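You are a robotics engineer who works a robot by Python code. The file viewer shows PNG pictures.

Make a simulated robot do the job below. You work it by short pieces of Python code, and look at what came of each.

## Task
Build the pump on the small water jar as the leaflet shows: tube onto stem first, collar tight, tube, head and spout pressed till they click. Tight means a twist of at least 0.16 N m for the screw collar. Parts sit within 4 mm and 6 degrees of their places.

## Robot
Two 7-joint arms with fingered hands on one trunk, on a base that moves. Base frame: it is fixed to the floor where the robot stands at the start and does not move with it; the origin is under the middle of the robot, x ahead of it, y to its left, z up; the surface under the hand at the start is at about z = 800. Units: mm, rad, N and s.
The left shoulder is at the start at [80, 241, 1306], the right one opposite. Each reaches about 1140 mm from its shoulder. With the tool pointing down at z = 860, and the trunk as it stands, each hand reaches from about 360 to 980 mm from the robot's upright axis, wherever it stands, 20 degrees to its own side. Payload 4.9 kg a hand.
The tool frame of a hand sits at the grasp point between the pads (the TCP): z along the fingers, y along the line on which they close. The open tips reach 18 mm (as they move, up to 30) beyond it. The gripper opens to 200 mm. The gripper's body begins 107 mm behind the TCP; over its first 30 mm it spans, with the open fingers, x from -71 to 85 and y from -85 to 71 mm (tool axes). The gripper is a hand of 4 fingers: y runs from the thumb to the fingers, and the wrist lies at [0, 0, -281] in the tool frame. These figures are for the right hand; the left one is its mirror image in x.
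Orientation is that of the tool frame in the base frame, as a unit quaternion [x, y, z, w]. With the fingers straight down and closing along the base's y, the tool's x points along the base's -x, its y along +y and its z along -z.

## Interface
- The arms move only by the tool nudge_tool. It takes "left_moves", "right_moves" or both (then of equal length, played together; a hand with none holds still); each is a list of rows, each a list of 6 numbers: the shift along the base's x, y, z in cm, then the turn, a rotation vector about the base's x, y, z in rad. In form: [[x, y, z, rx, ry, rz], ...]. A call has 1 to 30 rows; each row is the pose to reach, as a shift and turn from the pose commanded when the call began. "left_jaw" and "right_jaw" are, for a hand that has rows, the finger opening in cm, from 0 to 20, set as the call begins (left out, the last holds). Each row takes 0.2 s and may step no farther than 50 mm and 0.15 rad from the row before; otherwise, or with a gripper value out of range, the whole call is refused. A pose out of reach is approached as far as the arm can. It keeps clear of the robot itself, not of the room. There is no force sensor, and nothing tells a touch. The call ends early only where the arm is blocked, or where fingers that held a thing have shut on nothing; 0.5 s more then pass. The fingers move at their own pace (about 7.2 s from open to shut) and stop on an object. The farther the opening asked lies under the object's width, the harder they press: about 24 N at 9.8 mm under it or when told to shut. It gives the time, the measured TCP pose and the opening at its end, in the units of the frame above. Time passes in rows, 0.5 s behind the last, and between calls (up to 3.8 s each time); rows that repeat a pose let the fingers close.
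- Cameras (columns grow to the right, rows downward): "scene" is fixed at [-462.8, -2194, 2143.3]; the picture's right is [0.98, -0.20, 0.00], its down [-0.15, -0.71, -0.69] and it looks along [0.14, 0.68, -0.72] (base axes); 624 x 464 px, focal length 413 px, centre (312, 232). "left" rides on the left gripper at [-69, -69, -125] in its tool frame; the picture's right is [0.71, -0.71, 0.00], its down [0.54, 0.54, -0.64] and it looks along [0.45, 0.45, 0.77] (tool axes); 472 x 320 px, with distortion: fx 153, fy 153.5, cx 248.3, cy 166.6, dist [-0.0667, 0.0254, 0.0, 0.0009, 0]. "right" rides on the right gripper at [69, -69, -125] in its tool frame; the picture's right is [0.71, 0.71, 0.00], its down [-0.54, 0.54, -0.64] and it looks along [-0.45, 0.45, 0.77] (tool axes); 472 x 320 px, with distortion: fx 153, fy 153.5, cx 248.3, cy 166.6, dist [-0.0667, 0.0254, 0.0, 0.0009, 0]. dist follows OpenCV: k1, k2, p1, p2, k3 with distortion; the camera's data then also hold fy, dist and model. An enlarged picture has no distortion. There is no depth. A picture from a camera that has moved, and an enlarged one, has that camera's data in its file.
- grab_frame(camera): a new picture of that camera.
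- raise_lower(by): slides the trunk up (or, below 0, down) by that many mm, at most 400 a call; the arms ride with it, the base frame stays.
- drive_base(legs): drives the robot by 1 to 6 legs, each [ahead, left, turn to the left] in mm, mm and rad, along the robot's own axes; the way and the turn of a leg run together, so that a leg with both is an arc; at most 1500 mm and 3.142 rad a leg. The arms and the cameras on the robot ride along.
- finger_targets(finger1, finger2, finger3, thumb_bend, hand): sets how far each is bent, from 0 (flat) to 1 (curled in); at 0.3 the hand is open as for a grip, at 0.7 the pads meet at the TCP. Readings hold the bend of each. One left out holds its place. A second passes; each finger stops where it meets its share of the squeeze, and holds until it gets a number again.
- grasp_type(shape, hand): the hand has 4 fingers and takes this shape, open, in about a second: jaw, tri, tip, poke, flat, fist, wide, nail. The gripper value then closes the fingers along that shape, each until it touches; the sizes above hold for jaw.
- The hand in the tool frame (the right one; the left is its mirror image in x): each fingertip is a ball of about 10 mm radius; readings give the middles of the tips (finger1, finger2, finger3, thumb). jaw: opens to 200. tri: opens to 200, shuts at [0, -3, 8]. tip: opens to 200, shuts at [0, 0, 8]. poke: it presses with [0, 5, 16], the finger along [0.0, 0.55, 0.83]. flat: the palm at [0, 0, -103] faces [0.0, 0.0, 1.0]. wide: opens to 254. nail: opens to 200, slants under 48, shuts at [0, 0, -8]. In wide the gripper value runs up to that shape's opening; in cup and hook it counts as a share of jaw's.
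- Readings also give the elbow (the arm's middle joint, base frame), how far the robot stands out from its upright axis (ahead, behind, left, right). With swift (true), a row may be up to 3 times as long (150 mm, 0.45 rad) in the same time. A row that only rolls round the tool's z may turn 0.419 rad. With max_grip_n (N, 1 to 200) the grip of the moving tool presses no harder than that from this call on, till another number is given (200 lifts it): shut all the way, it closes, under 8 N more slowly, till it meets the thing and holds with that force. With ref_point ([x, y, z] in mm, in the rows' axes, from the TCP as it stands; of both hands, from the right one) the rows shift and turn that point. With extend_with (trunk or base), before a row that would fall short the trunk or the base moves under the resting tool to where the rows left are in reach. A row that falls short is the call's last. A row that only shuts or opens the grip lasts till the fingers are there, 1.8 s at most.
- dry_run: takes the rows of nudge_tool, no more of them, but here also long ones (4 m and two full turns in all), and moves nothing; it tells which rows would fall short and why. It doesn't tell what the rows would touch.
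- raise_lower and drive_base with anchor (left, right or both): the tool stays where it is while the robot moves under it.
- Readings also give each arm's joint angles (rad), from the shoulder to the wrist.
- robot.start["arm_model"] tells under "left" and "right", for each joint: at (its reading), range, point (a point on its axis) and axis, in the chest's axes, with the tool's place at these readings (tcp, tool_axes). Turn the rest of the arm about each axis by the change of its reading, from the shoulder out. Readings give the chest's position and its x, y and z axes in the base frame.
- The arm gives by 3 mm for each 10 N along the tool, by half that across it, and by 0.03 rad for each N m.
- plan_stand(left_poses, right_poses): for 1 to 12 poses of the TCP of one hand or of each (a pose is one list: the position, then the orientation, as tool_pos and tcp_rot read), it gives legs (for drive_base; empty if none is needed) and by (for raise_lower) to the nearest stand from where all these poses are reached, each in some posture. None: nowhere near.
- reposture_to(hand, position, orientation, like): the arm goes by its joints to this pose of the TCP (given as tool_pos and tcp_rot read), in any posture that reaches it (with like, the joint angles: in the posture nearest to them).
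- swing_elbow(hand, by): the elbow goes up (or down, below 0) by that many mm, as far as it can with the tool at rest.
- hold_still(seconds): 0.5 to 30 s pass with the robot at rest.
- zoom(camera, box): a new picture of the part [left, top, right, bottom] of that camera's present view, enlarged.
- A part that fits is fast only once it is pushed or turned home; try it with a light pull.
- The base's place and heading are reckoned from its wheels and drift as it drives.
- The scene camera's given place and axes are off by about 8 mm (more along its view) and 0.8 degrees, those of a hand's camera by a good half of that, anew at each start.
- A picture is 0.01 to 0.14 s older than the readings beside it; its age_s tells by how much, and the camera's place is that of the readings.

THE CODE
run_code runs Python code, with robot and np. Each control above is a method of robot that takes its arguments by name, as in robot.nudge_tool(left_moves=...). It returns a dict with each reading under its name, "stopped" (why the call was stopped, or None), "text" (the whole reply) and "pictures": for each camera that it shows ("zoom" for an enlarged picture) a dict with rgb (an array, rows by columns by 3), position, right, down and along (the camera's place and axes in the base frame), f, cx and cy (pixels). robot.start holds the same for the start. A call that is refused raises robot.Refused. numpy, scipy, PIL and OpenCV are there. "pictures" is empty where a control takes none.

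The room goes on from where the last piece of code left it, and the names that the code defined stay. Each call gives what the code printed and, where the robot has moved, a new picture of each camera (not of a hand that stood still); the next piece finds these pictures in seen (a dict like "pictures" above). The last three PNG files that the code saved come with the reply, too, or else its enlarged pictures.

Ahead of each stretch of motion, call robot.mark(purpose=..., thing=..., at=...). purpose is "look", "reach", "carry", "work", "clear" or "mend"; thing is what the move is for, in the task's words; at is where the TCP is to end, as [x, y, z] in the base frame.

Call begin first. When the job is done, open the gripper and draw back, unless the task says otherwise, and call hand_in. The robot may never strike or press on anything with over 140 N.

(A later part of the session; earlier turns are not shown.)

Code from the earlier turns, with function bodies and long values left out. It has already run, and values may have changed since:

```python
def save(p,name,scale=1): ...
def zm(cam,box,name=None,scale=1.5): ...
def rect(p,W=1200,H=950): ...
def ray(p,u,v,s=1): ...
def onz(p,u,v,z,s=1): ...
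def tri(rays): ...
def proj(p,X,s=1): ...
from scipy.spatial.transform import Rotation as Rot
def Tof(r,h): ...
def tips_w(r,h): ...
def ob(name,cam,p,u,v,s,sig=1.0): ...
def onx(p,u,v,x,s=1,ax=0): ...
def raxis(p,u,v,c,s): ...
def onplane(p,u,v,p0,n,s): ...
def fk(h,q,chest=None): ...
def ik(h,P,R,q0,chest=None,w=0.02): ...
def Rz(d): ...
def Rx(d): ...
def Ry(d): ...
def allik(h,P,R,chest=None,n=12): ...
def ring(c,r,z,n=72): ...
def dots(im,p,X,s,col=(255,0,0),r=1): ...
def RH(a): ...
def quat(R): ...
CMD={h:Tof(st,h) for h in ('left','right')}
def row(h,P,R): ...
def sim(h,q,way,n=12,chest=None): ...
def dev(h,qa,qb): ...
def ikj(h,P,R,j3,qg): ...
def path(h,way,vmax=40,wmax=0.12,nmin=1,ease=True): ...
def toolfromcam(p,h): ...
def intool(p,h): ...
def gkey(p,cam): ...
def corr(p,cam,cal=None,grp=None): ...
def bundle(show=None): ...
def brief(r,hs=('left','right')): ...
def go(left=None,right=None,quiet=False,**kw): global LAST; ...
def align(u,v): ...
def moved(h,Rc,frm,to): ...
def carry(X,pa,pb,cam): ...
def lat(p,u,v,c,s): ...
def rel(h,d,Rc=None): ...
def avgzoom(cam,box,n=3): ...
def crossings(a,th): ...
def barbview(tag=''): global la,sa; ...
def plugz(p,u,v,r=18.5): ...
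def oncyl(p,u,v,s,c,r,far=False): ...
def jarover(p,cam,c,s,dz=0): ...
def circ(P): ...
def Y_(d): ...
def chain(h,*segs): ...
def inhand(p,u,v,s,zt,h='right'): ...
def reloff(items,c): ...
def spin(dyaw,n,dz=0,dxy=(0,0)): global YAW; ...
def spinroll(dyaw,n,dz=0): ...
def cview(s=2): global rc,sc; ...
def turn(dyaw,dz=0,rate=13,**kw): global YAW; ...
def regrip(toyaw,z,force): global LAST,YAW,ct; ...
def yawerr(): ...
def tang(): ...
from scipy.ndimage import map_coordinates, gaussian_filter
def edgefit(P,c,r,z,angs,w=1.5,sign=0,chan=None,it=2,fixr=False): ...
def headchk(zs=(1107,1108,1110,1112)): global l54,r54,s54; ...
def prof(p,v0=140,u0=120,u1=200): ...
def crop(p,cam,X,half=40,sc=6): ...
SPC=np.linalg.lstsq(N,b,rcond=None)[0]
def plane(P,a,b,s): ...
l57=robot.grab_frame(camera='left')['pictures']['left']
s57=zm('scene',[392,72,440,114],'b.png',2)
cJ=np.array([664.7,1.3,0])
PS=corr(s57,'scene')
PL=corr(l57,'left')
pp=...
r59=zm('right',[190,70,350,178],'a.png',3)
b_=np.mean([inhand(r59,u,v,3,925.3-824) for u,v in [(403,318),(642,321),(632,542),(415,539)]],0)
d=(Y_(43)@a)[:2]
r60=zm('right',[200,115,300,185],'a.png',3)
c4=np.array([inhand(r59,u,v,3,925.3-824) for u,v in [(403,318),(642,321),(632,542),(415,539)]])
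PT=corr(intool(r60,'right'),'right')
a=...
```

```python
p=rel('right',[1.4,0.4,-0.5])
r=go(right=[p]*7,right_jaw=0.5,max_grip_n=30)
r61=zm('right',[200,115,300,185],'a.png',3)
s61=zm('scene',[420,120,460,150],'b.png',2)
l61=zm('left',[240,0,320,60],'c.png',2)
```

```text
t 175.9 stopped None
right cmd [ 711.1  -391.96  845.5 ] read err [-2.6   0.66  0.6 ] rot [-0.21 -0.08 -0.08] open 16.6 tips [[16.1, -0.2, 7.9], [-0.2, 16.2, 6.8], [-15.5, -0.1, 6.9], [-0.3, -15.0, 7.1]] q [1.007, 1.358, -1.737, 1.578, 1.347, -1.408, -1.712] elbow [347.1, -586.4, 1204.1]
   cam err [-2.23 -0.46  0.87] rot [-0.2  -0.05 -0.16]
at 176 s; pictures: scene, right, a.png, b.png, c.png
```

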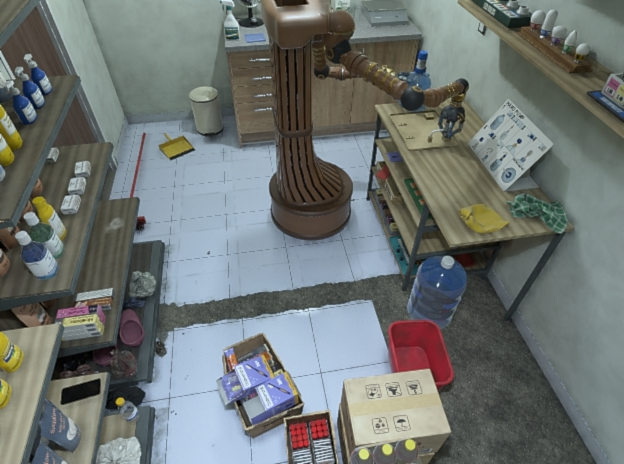

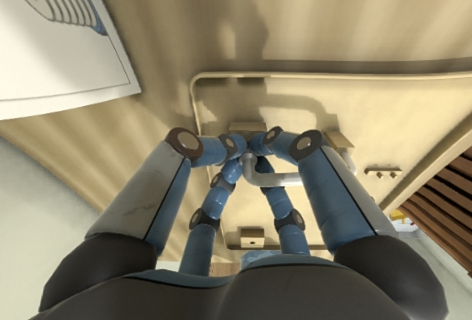

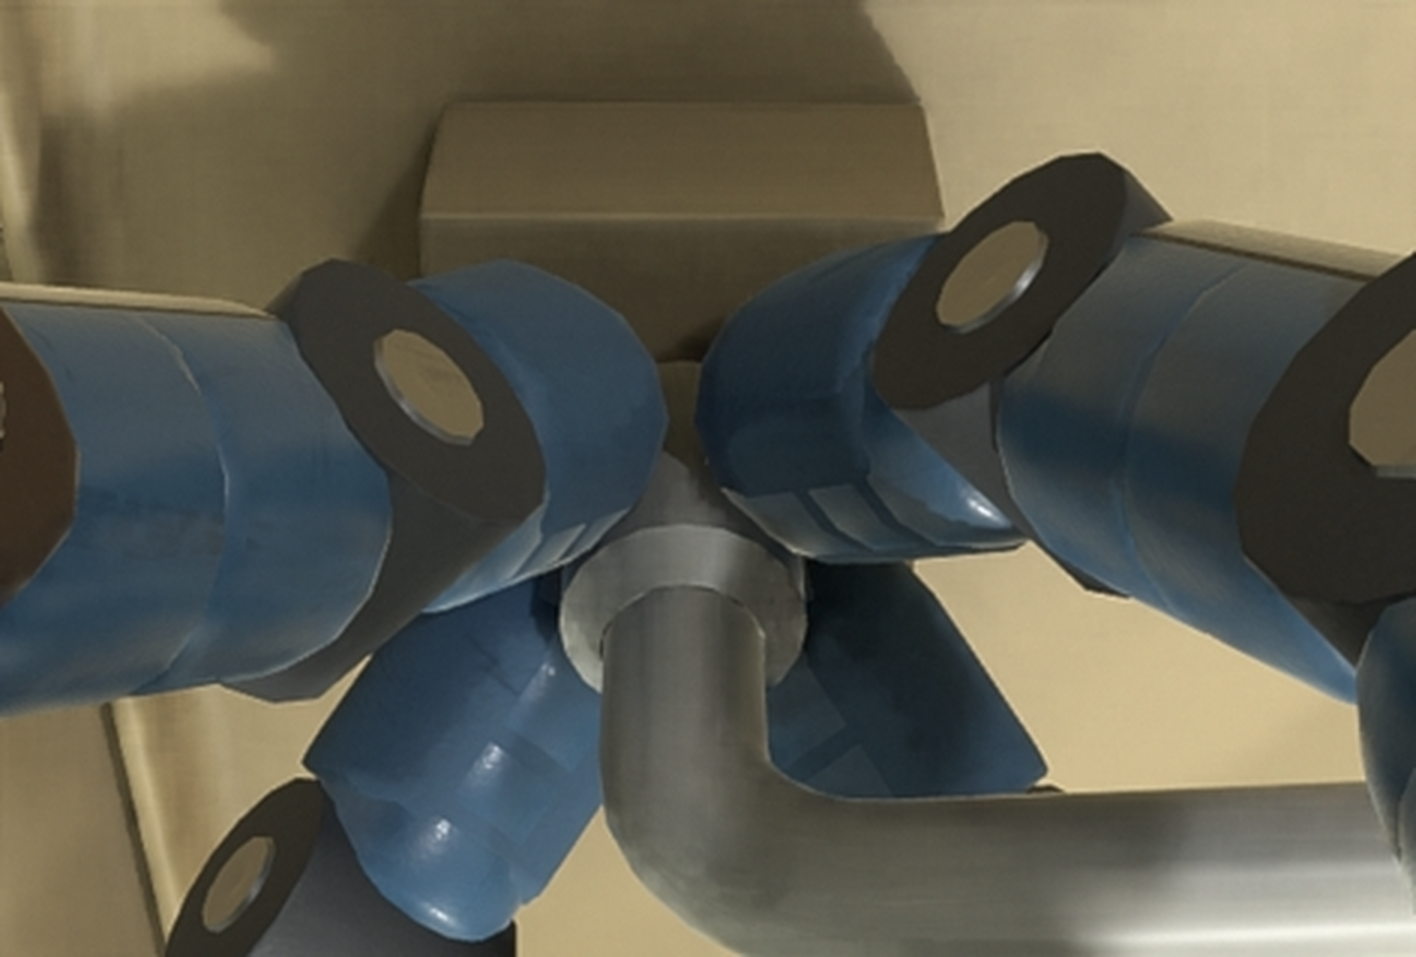

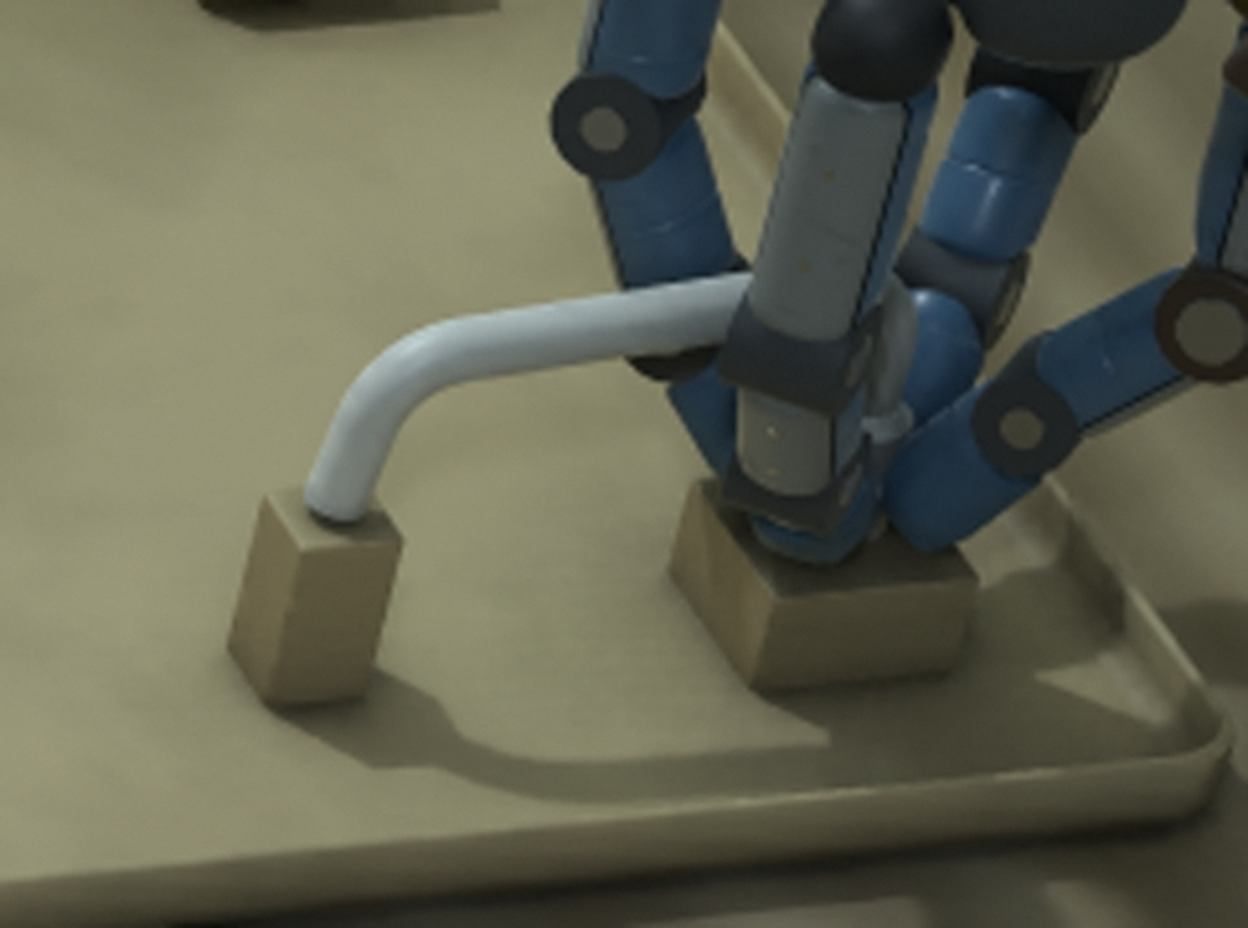

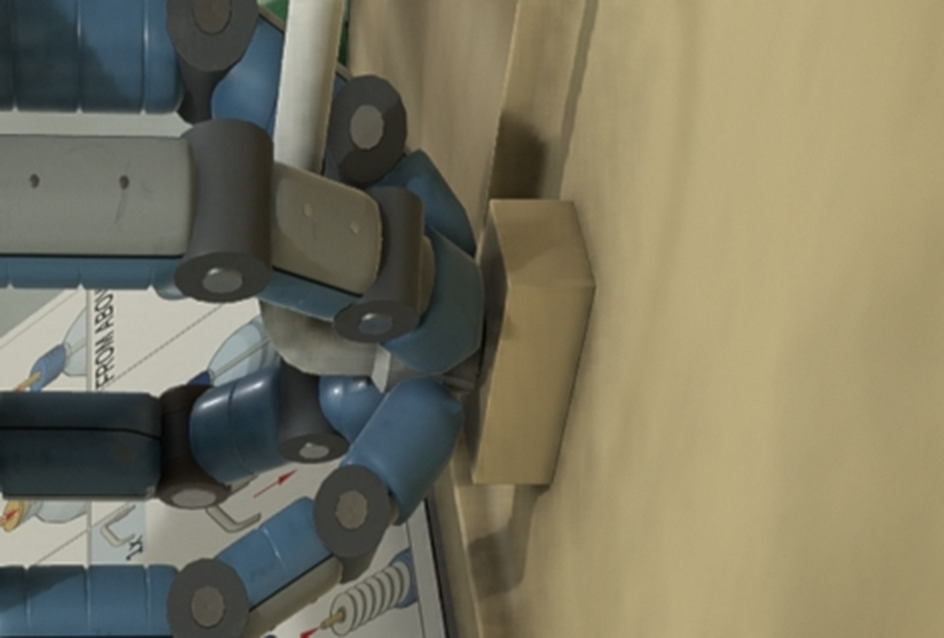

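```python
robot.mark(purpose="carry",thing="spout",at=[664,2.5,1192])
r=go(right=path('right',[rel('right',[0,0,45])],vmax=8))
r62=zm('right',[200,115,300,185],'a.png',3)
s62=zm('scene',[420,114,460,144],'b.png',2)
l62=zm('left',[235,0,305,55],'c.png',3)
```

```text
t 178.0 stopped None
right cmd [ 711.1  -391.96  890.5 ] read err [-2.4   2.66  0.  ] rot [-0.06 -0.15 -0.08] open 16.6 tips [[16.1, -0.2, 7.9], [-0.2, 16.2, 6.8], [-15.5, -0.1, 6.9], [-0.3, -15.0, 7.1]] q [1.016, 1.398, -1.686, 1.616, 1.386, -1.464, -1.7] elbow [347.1, -592.0, 1222.0]
   cam err [-2.03 -0.11  0.2 ] rot [-0.18 -0.   -0.16]
at 178 s; pictures: scene, right, a.png, b.png, c.png
```

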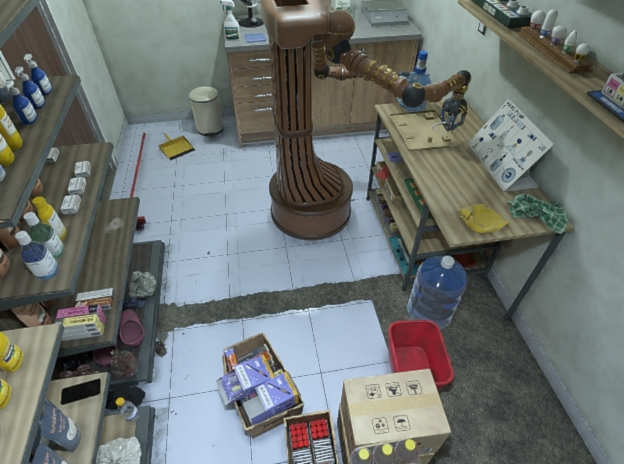

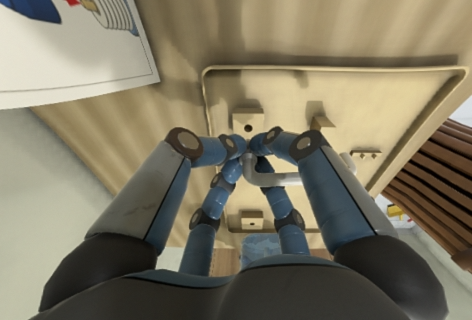

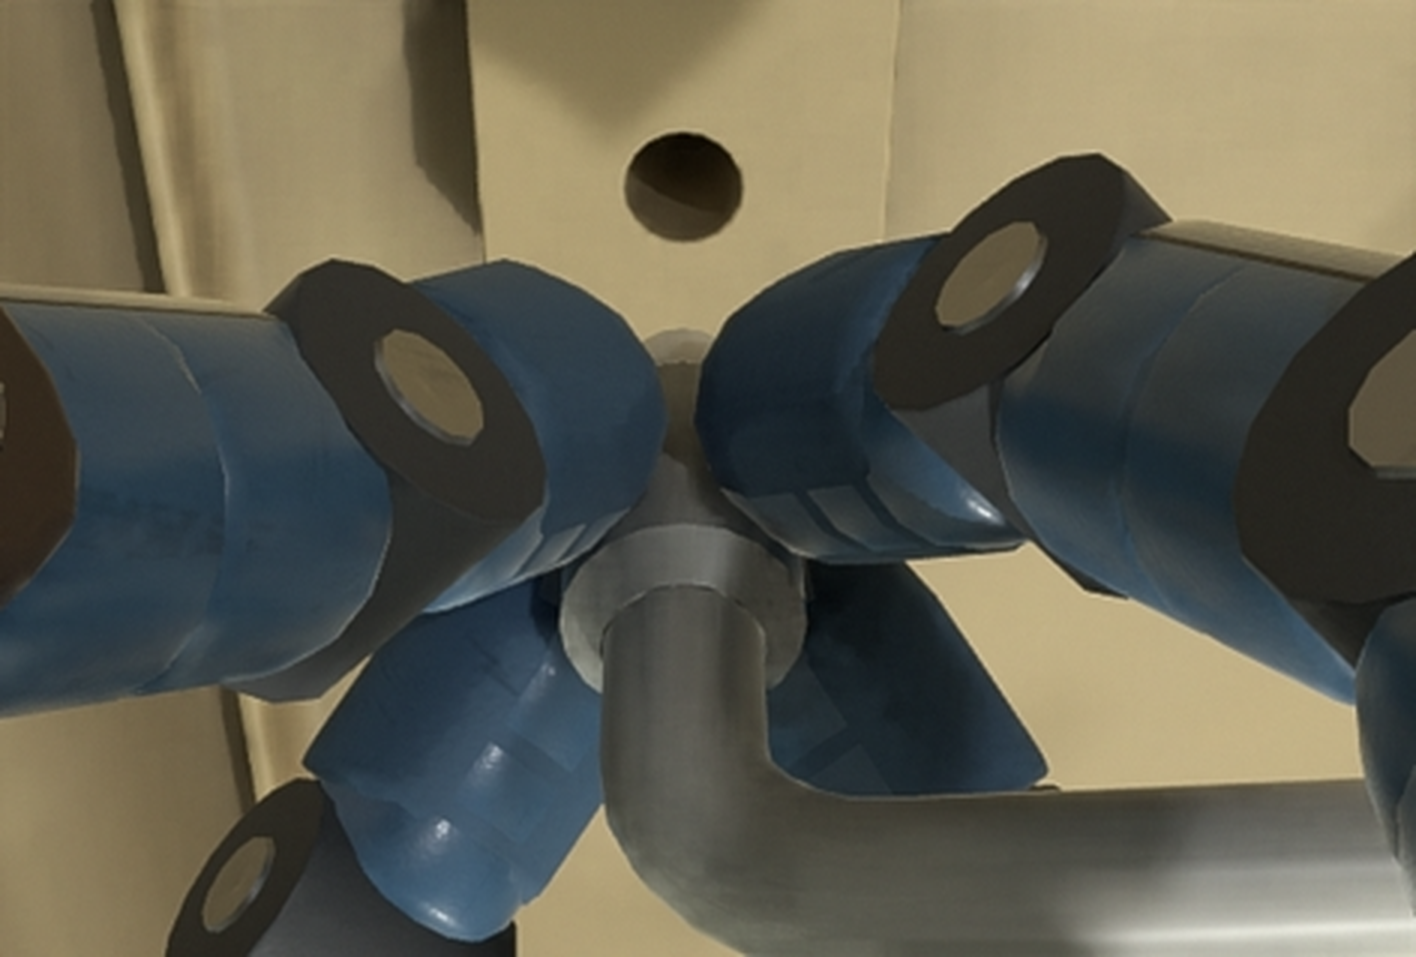

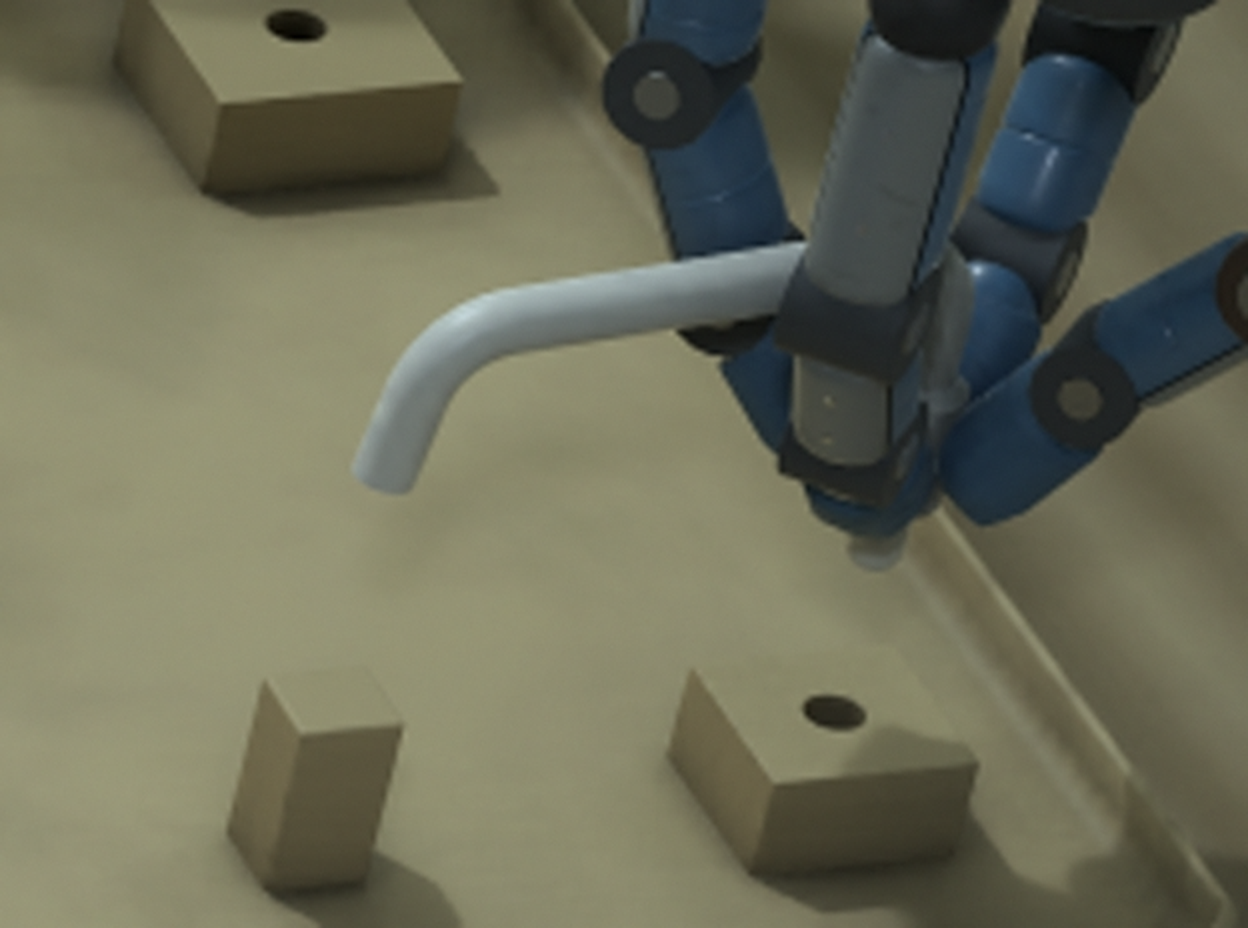

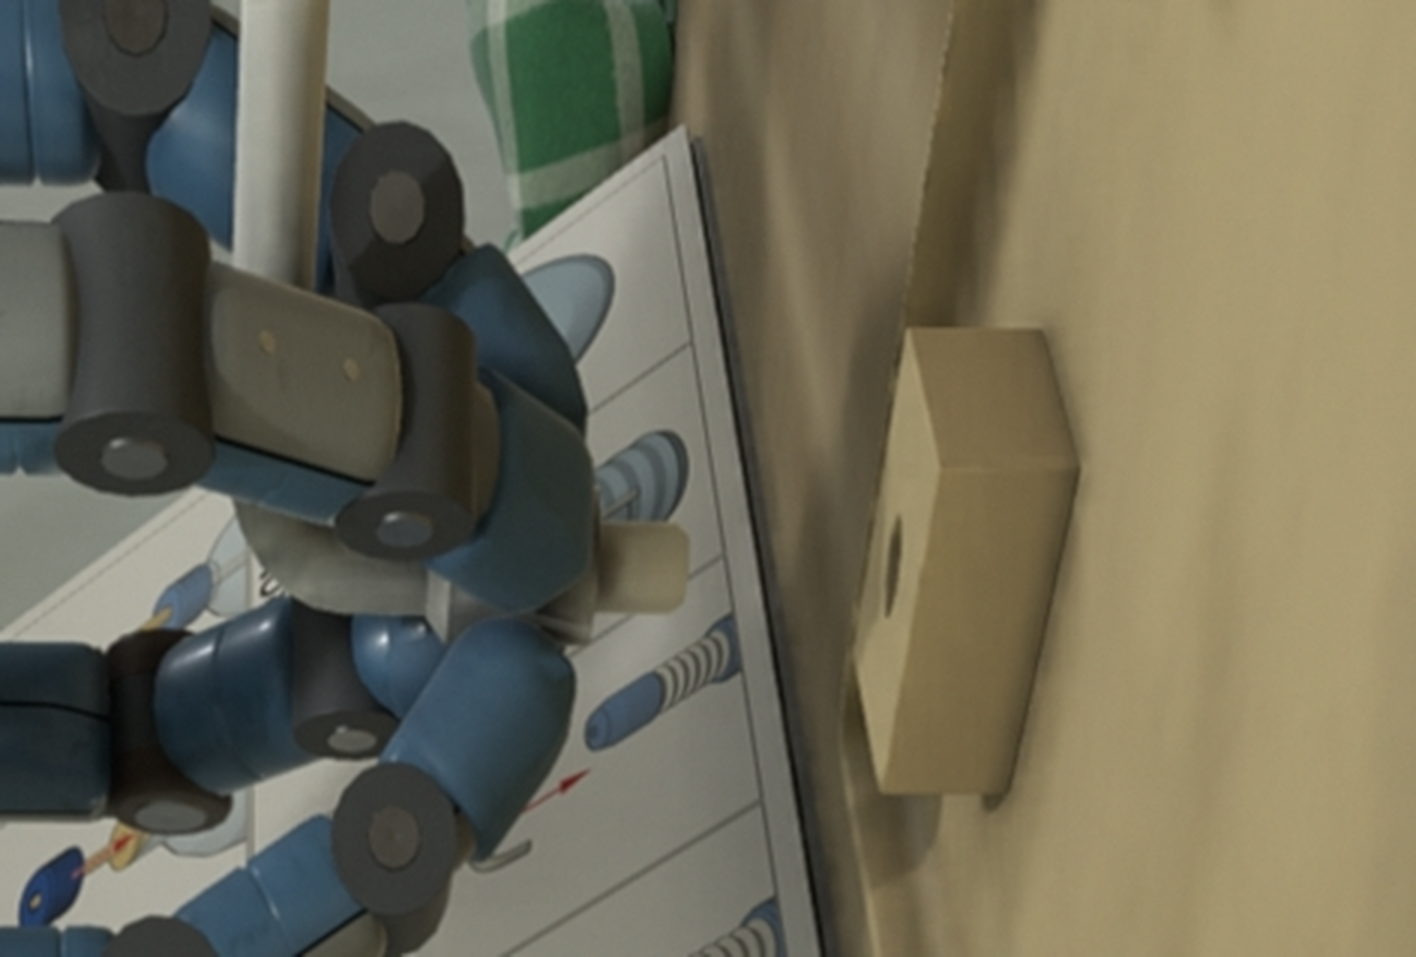

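```python
PL=corr(l62,'left');PS=corr(s62,'scene')
print('pin L',raxis(PL,650,521,SPC,3),raxis(PL,650,612,SPC,3),raxis(PL,688,567,SPC,3),raxis(PL,594,600,SPC,3),'hole',raxis(PL,893,567,SPC,3))
print('pin S',raxis(PS,876,556,SPC,2),'hole',raxis(PS,834,712,SPC,2))
print('pin front',Y_(43)@inhand(r62,684,328,3,31),'hole',Y_(43)@inhand(r62,684,186,3,66.5))
pp=path('right',[(np.array([690,-355,1030]),Y_(22)),(np.array([668,-250,1160]),Y_(-12)),(np.array([666.5,-140,1208]),Y_(-34)),(np.array([666.3,1.3,1202]),Y_(-48.7))],vmax=38,wmax=0.12)
r=go(right=pp);YAW=-48.7
r63=zm('right',[200,115,300,185],'a.png',3)
s63=zm('scene',[408,36,440,60],'b.png',2)
l63=zm('left',[0,120,60,300],'c.png',3)
```

```text
pin L (4.22, 861.9) (-5.99, 861.0) (-0.86, 855.7) (-4.66, 869.7) hole (-0.71, 824.5)
pin S (-0.55, 857.7) hole (-0.29, 824.6)
pin front [ -0.46  -5.2  -31.  ] hole [ -0.14  -0.4  -66.5 ]
t 182.9 stopped None
right cmd [ 666.3    1.3 1202. ] read err [-3.   1.7  0.1] rot [0.05 0.1  0.18] open 16.6 tips [[16.1, -0.2, 7.9], [-0.2, 16.2, 6.8], [-15.5, -0.1, 6.9], [-0.3, -15.0, 7.1]] q [0.41, 1.843, -1.449, 1.625, 1.85, -1.672, 0.524] elbow [488.5, -375.5, 1431.4]
   cam err [-4.36  0.4   0.1 ] rot [0.03 0.12 0.14]
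at 183 s; pictures: scene, right, a.png, b.png, c.png
```

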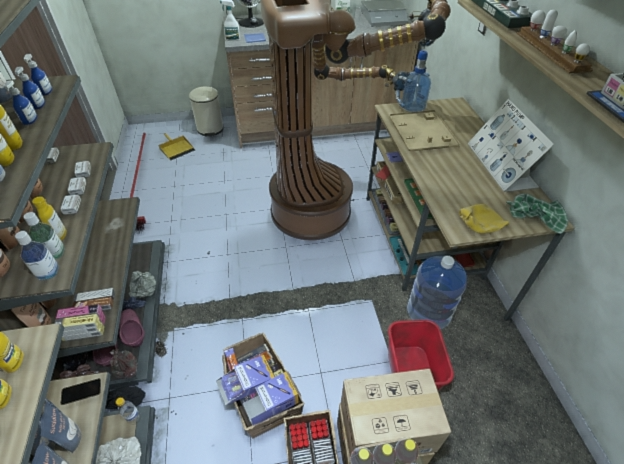

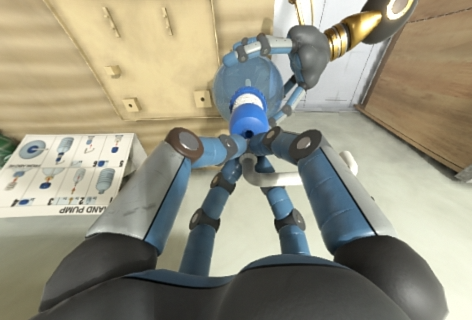

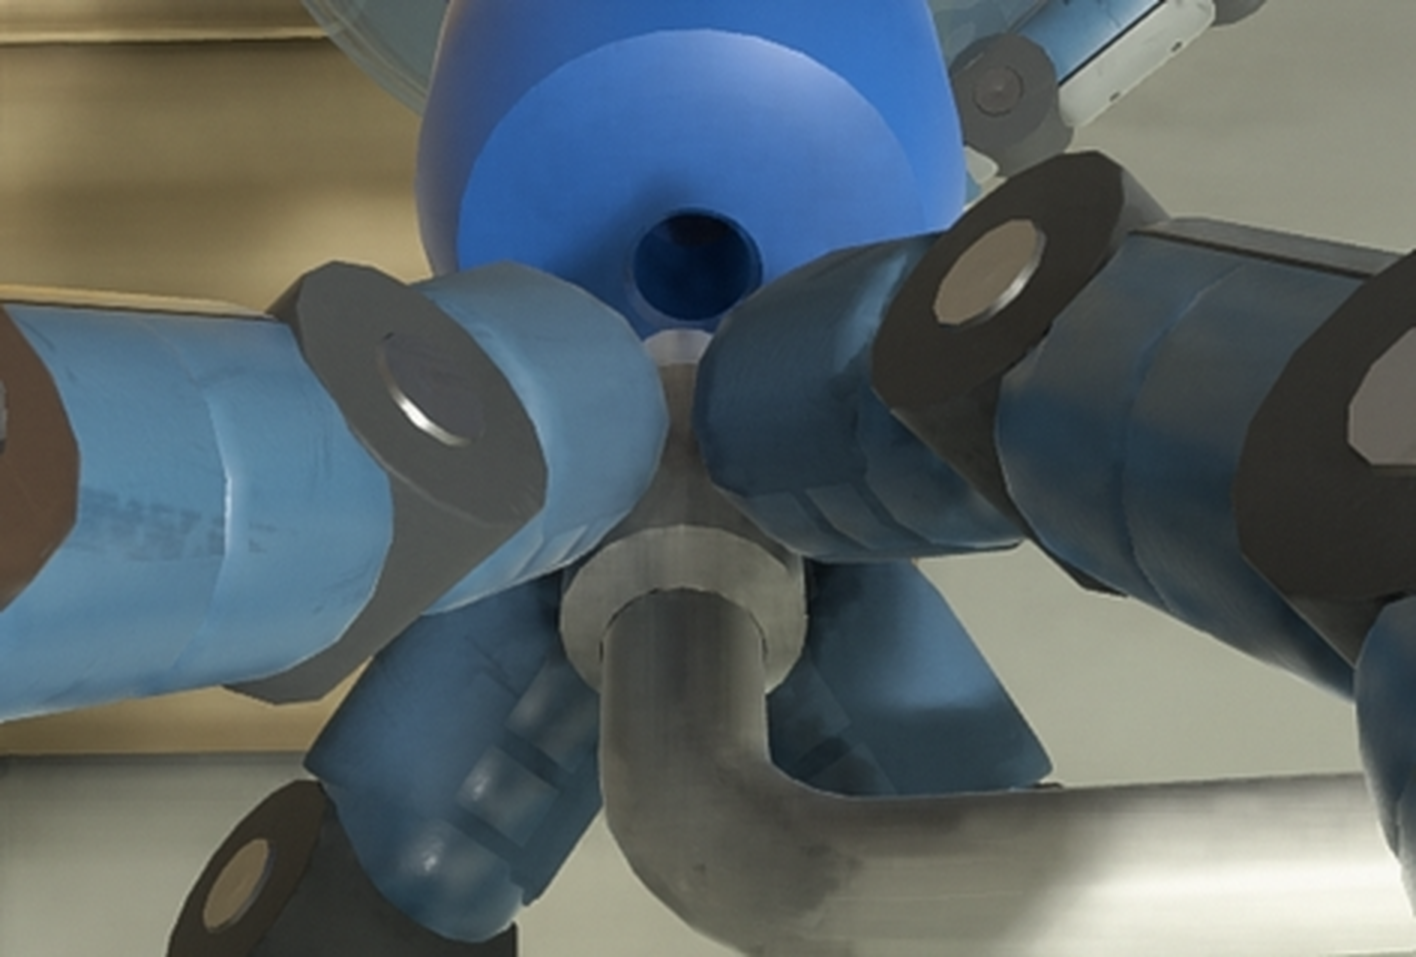

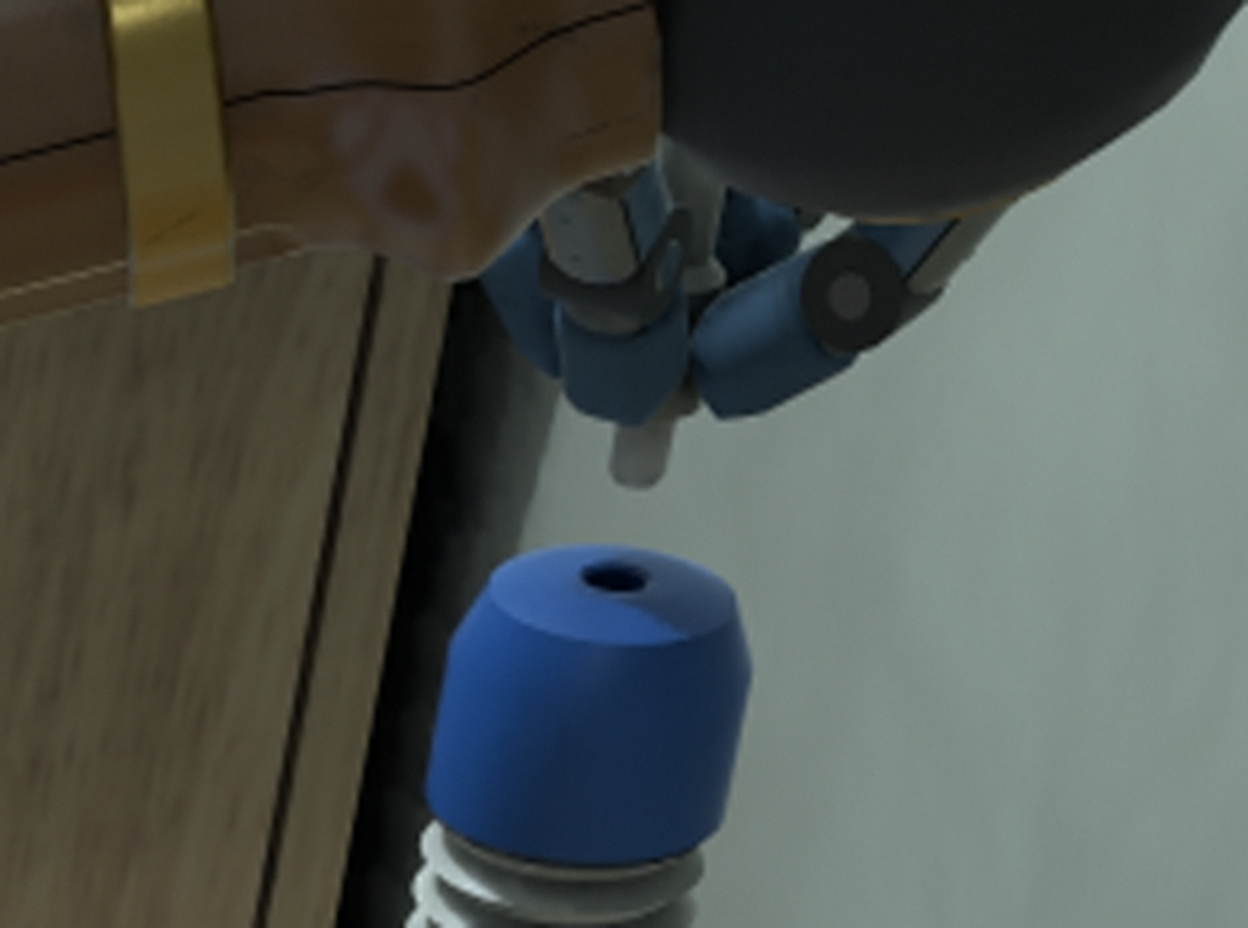

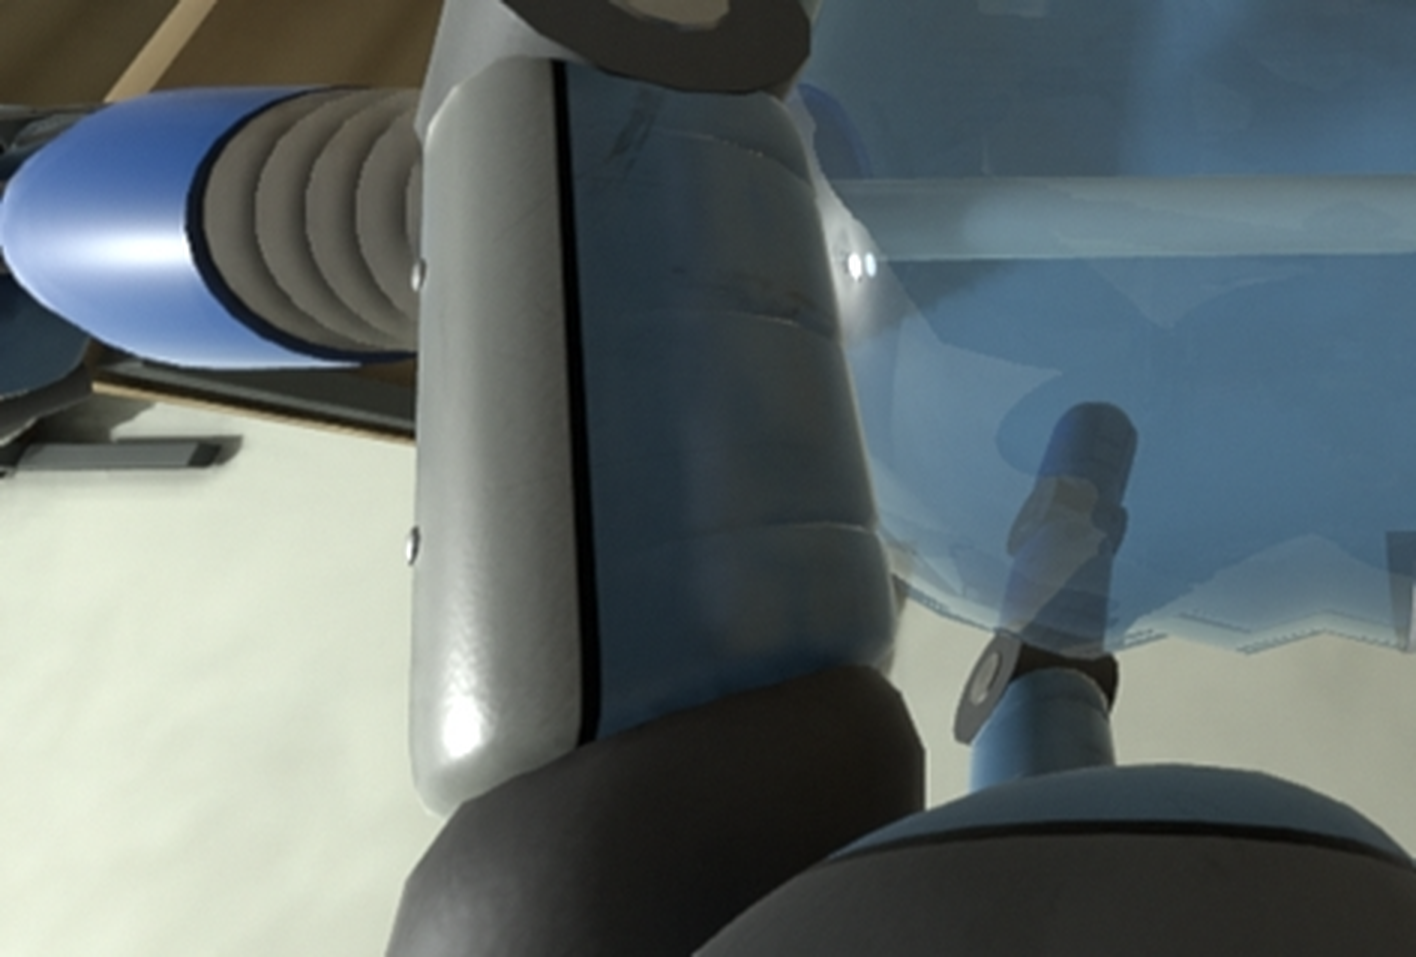

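```python
def armedge(p):
    im=gaussian_filter(p['rgb'].astype(float),(0.7,1.5,0));out=[]
    for u in range(292,445,6):
        g=np.linalg.norm(np.diff(im[250:272,u],axis=0),axis=1);k=g.argmax()
        if 2<=k<len(g)-2: out.append((u+.5,251+(np.arange(k-2,k+3)*g[k-2:k+3]).sum()/g[k-2:k+3].sum()))
    out=np.array(out);from scipy.stats import theilslopes
    s=theilslopes(out[:,1],out[:,0]);return round(float(np.degrees(np.arctan(s[0]))),2),round(float(s[1]+s[0]*300),2)
print([armedge(p) for p in (r60,r61,r62,r63)])
x=reloff([(r63,'right',3,(682,383),(694,266)),(s63,'scene',2,(638,473),(615,577))],np.array([664,2.7,1150]))
Rr=Y_(-48.7)
PT=corr(intool(r63,'right'),'right')
for zt in (51,52,53):
    e=edgefit(PT,inhand(r63,694,266,3,zt),21.9,zt+3,np.r_[-130:35:4]);print(zt,'hole',Rr@inhand(r63,694,266,3,zt),e,Rr@np.r_[e[0],0])
print('pin',Rr@inhand(r63,682,329,3,31.3), Rr@np.r_[edgefit(PT,(0,0),5.1,31.3,np.r_[-75:-18:3],w=0.8,fixr=True)[0],0])
PS=corr(s63,'scene');print(raxis(PS,638,473,(664,2.7),2),raxis(PS,615,577,(664,2.7),2))
r64=zm('right',[300,130,390,200],'a.png',2)
```

```text
[(-1.67, 256.34), (-2.16, 266.34), (-2.17, 265.45), (-3.09, 265.04)]
lateral [1.02 0.43] -> offset [-0.04 -1.02] resid [ 0. -0.]
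51 hole [ -0.04   1.13 -51.  ] (array([0.31, 1.06]), 21.79, 41, 0.04) [0.59 0.93 0.  ]
52 hole [  0.5   1.1 -52. ] (array([-0.07,  1.46]), 21.93, 41, 0.05) [1.14 0.91 0.  ]
53 hole [  1.04   1.06 -53.  ] (array([-0.45,  1.83]), 22.05, 41, 0.05) [1.67 0.88 0.  ]
pin [ -4.92   0.43 -31.3 ] [0.11 0.23 0.  ]
(-0.0, 1168.3) (-0.44, 1149.8)
at 183 s; pictures: a.png
```

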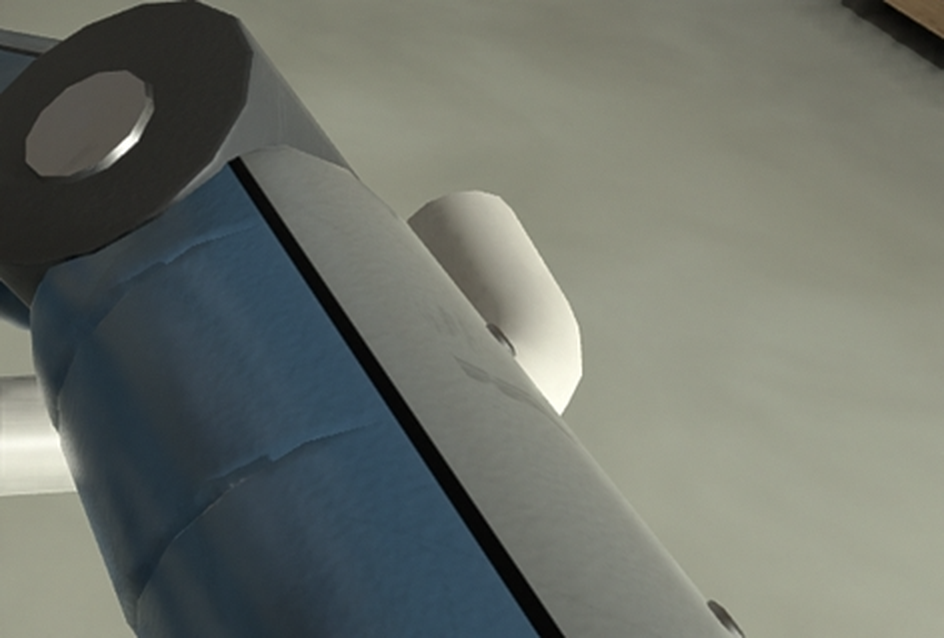

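```python
pin_t=np.array([0,0,33.])
p0,R0=CMD['right'];pin=p0+R0@pin_t
R1=Rot.from_rotvec(np.radians([0.8,0,0])).as_matrix()@Y_(-49.5)
tgt=pin+np.array([0.4,0.85,-15.5])-R1@pin_t
r=go(right=path('right',[(tgt,R1)],vmax=6,ease=False))
r65=zm('right',[200,115,300,185],'a.png',3)
s65=zm('scene',[408,36,440,60],'b.png',2)
PT=corr(intool(r65,'right'),'right');Rr=CMD['right'][1]
pn=Rr@np.r_[edgefit(corr(intool(r63,'right'),'right'),(0,0),5.1,31.3,np.r_[-75:-18:3],w=0.8,fixr=True)[0],33];print('pin',pn)
for zt in (35,36,37,38):
    e=edgefit(PT,(0,0),21.9,zt+3,np.r_[-105:15:3],w=2.5,it=3);print(zt,e,Rr@np.r_[e[0],zt+3]-pn)
```

```text
t 184.0 stopped None
right cmd [ 666.7     1.69 1186.5 ] read err [-2.2   1.01  0.5 ] rot [ 0.06  0.23 -0.14] open 16.1 tips [[16.1, -0.2, 7.9], [-0.2, 16.2, 6.8], [-15.7, 0.3, 7.5], [-0.3, -15.0, 7.1]] q [0.417, 1.82, -1.457, 1.639, 1.831, -1.651, 0.545] elbow [492.3, -379.0, 1421.0]
   cam err [-2.45  0.96  0.88] rot [-0.11  0.2  -0.  ]
pin [  0.11   0.69 -32.99]
35 (array([ 0.91, -0.88]), 21.61, 40, 0.0) [-1.38 -0.04 -5.  ]
36 (array([ 0.49, -0.43]), 21.78, 40, 0.0) [-0.76 -0.05 -6.  ]
37 (array([ 0.08, -0.04]), 21.91, 40, 0.0) [-0.19 -0.1  -7.  ]
38 (array([-0.32,  0.36]), 22.03, 40, 0.01) [ 0.37 -0.13 -8.  ]
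at 184 s; pictures: scene, right, a.png, b.png
```

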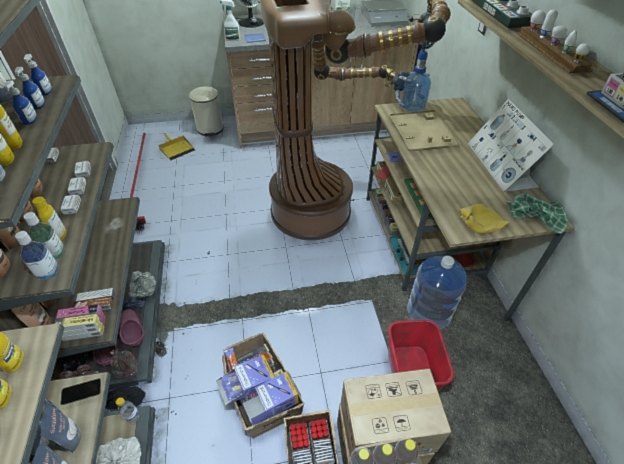

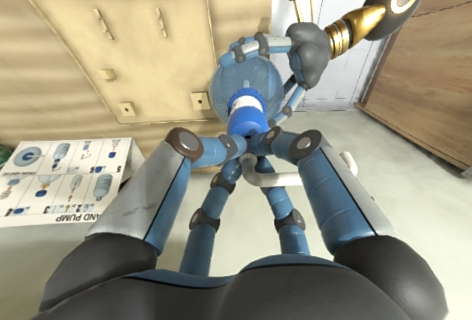

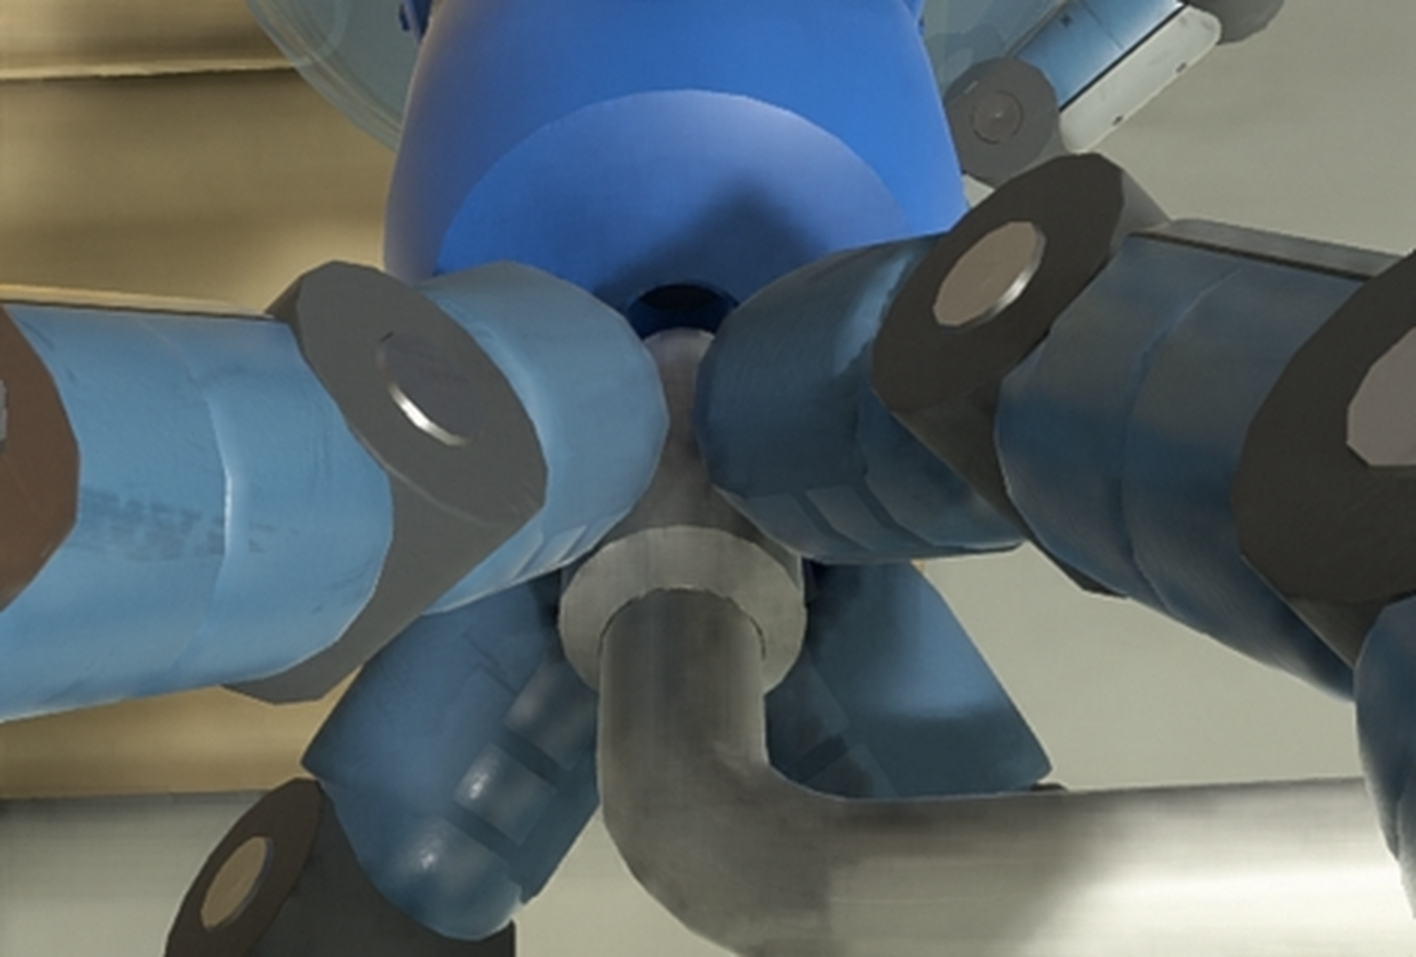

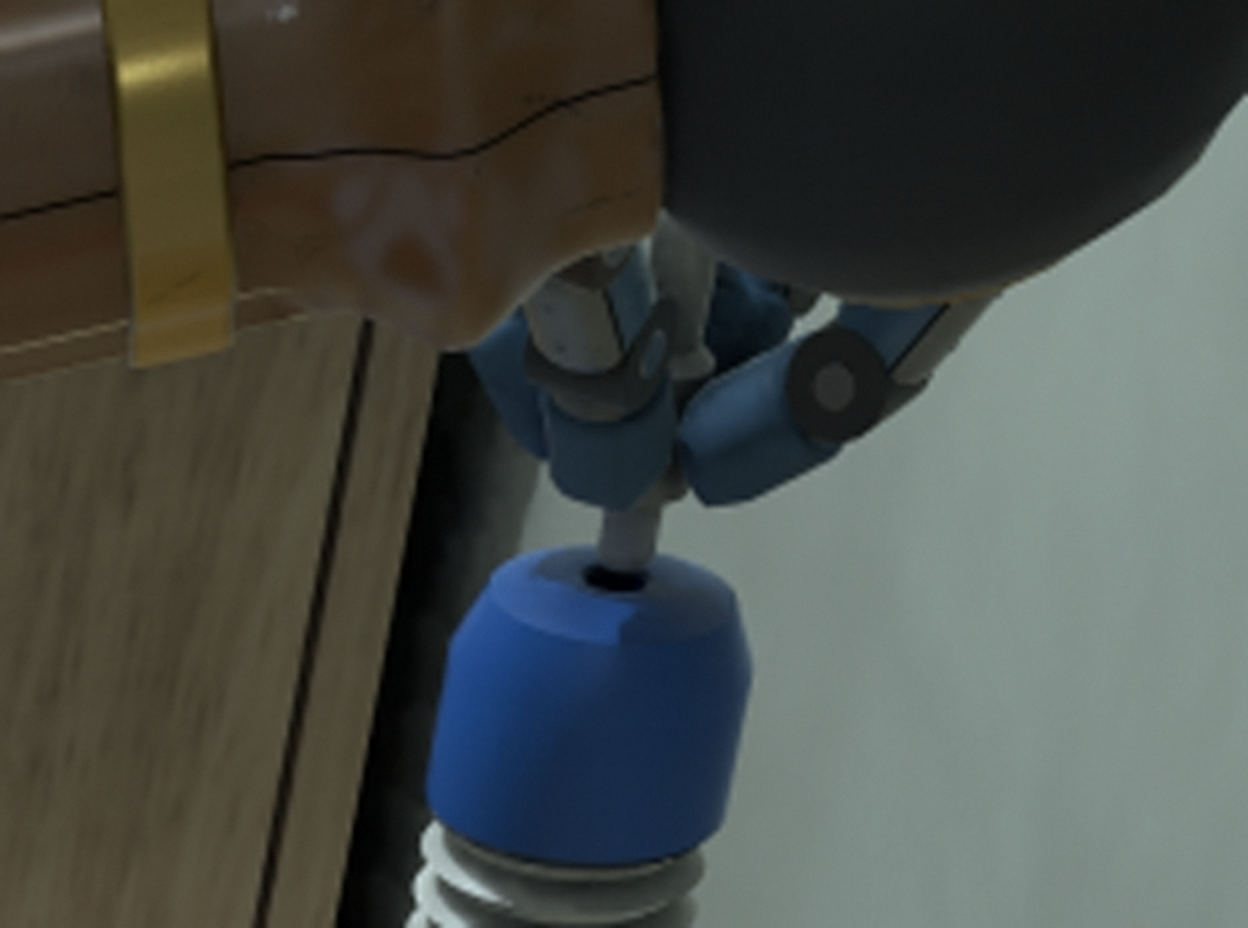

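```python
robot.mark(purpose="work",thing="spout",at=[664,2.5,1171])
r=go(right=[rel('right',[-0.7,-0.1,-1]),rel('right',[-0.7,-0.1,-3]),rel('right',[-0.7,-0.1,-5]),rel('right',[-0.7,-0.1,-7]),rel('right',[-0.7,-0.1,-9])])
r66=zm('right',[200,115,300,185],'a.png',3)
s66=zm('scene',[408,36,440,60],'b.png',2)
print(armedge(r65),armedge(r66))
```

```text
t 185.5 stopped None
right cmd [ 666.      1.59 1177.5 ] read err [-4.    1.41 -0.4 ] rot [0.02 0.13 0.06] open 16.1 tips [[16.1, -0.2, 7.9], [-0.2, 16.2, 6.8], [-15.7, 0.3, 7.5], [-0.3, -15.0, 7.1]] q [0.417, 1.808, -1.464, 1.651, 1.819, -1.642, 0.55] elbow [493.7, -382.8, 1413.4]
   cam err [-3.67  0.74  0.18] rot [-0.05  0.2  -0.1 ]
(-2.73, 265.84) (-2.8, 265.79)
at 185 s; pictures: scene, right, a.png, b.png
```

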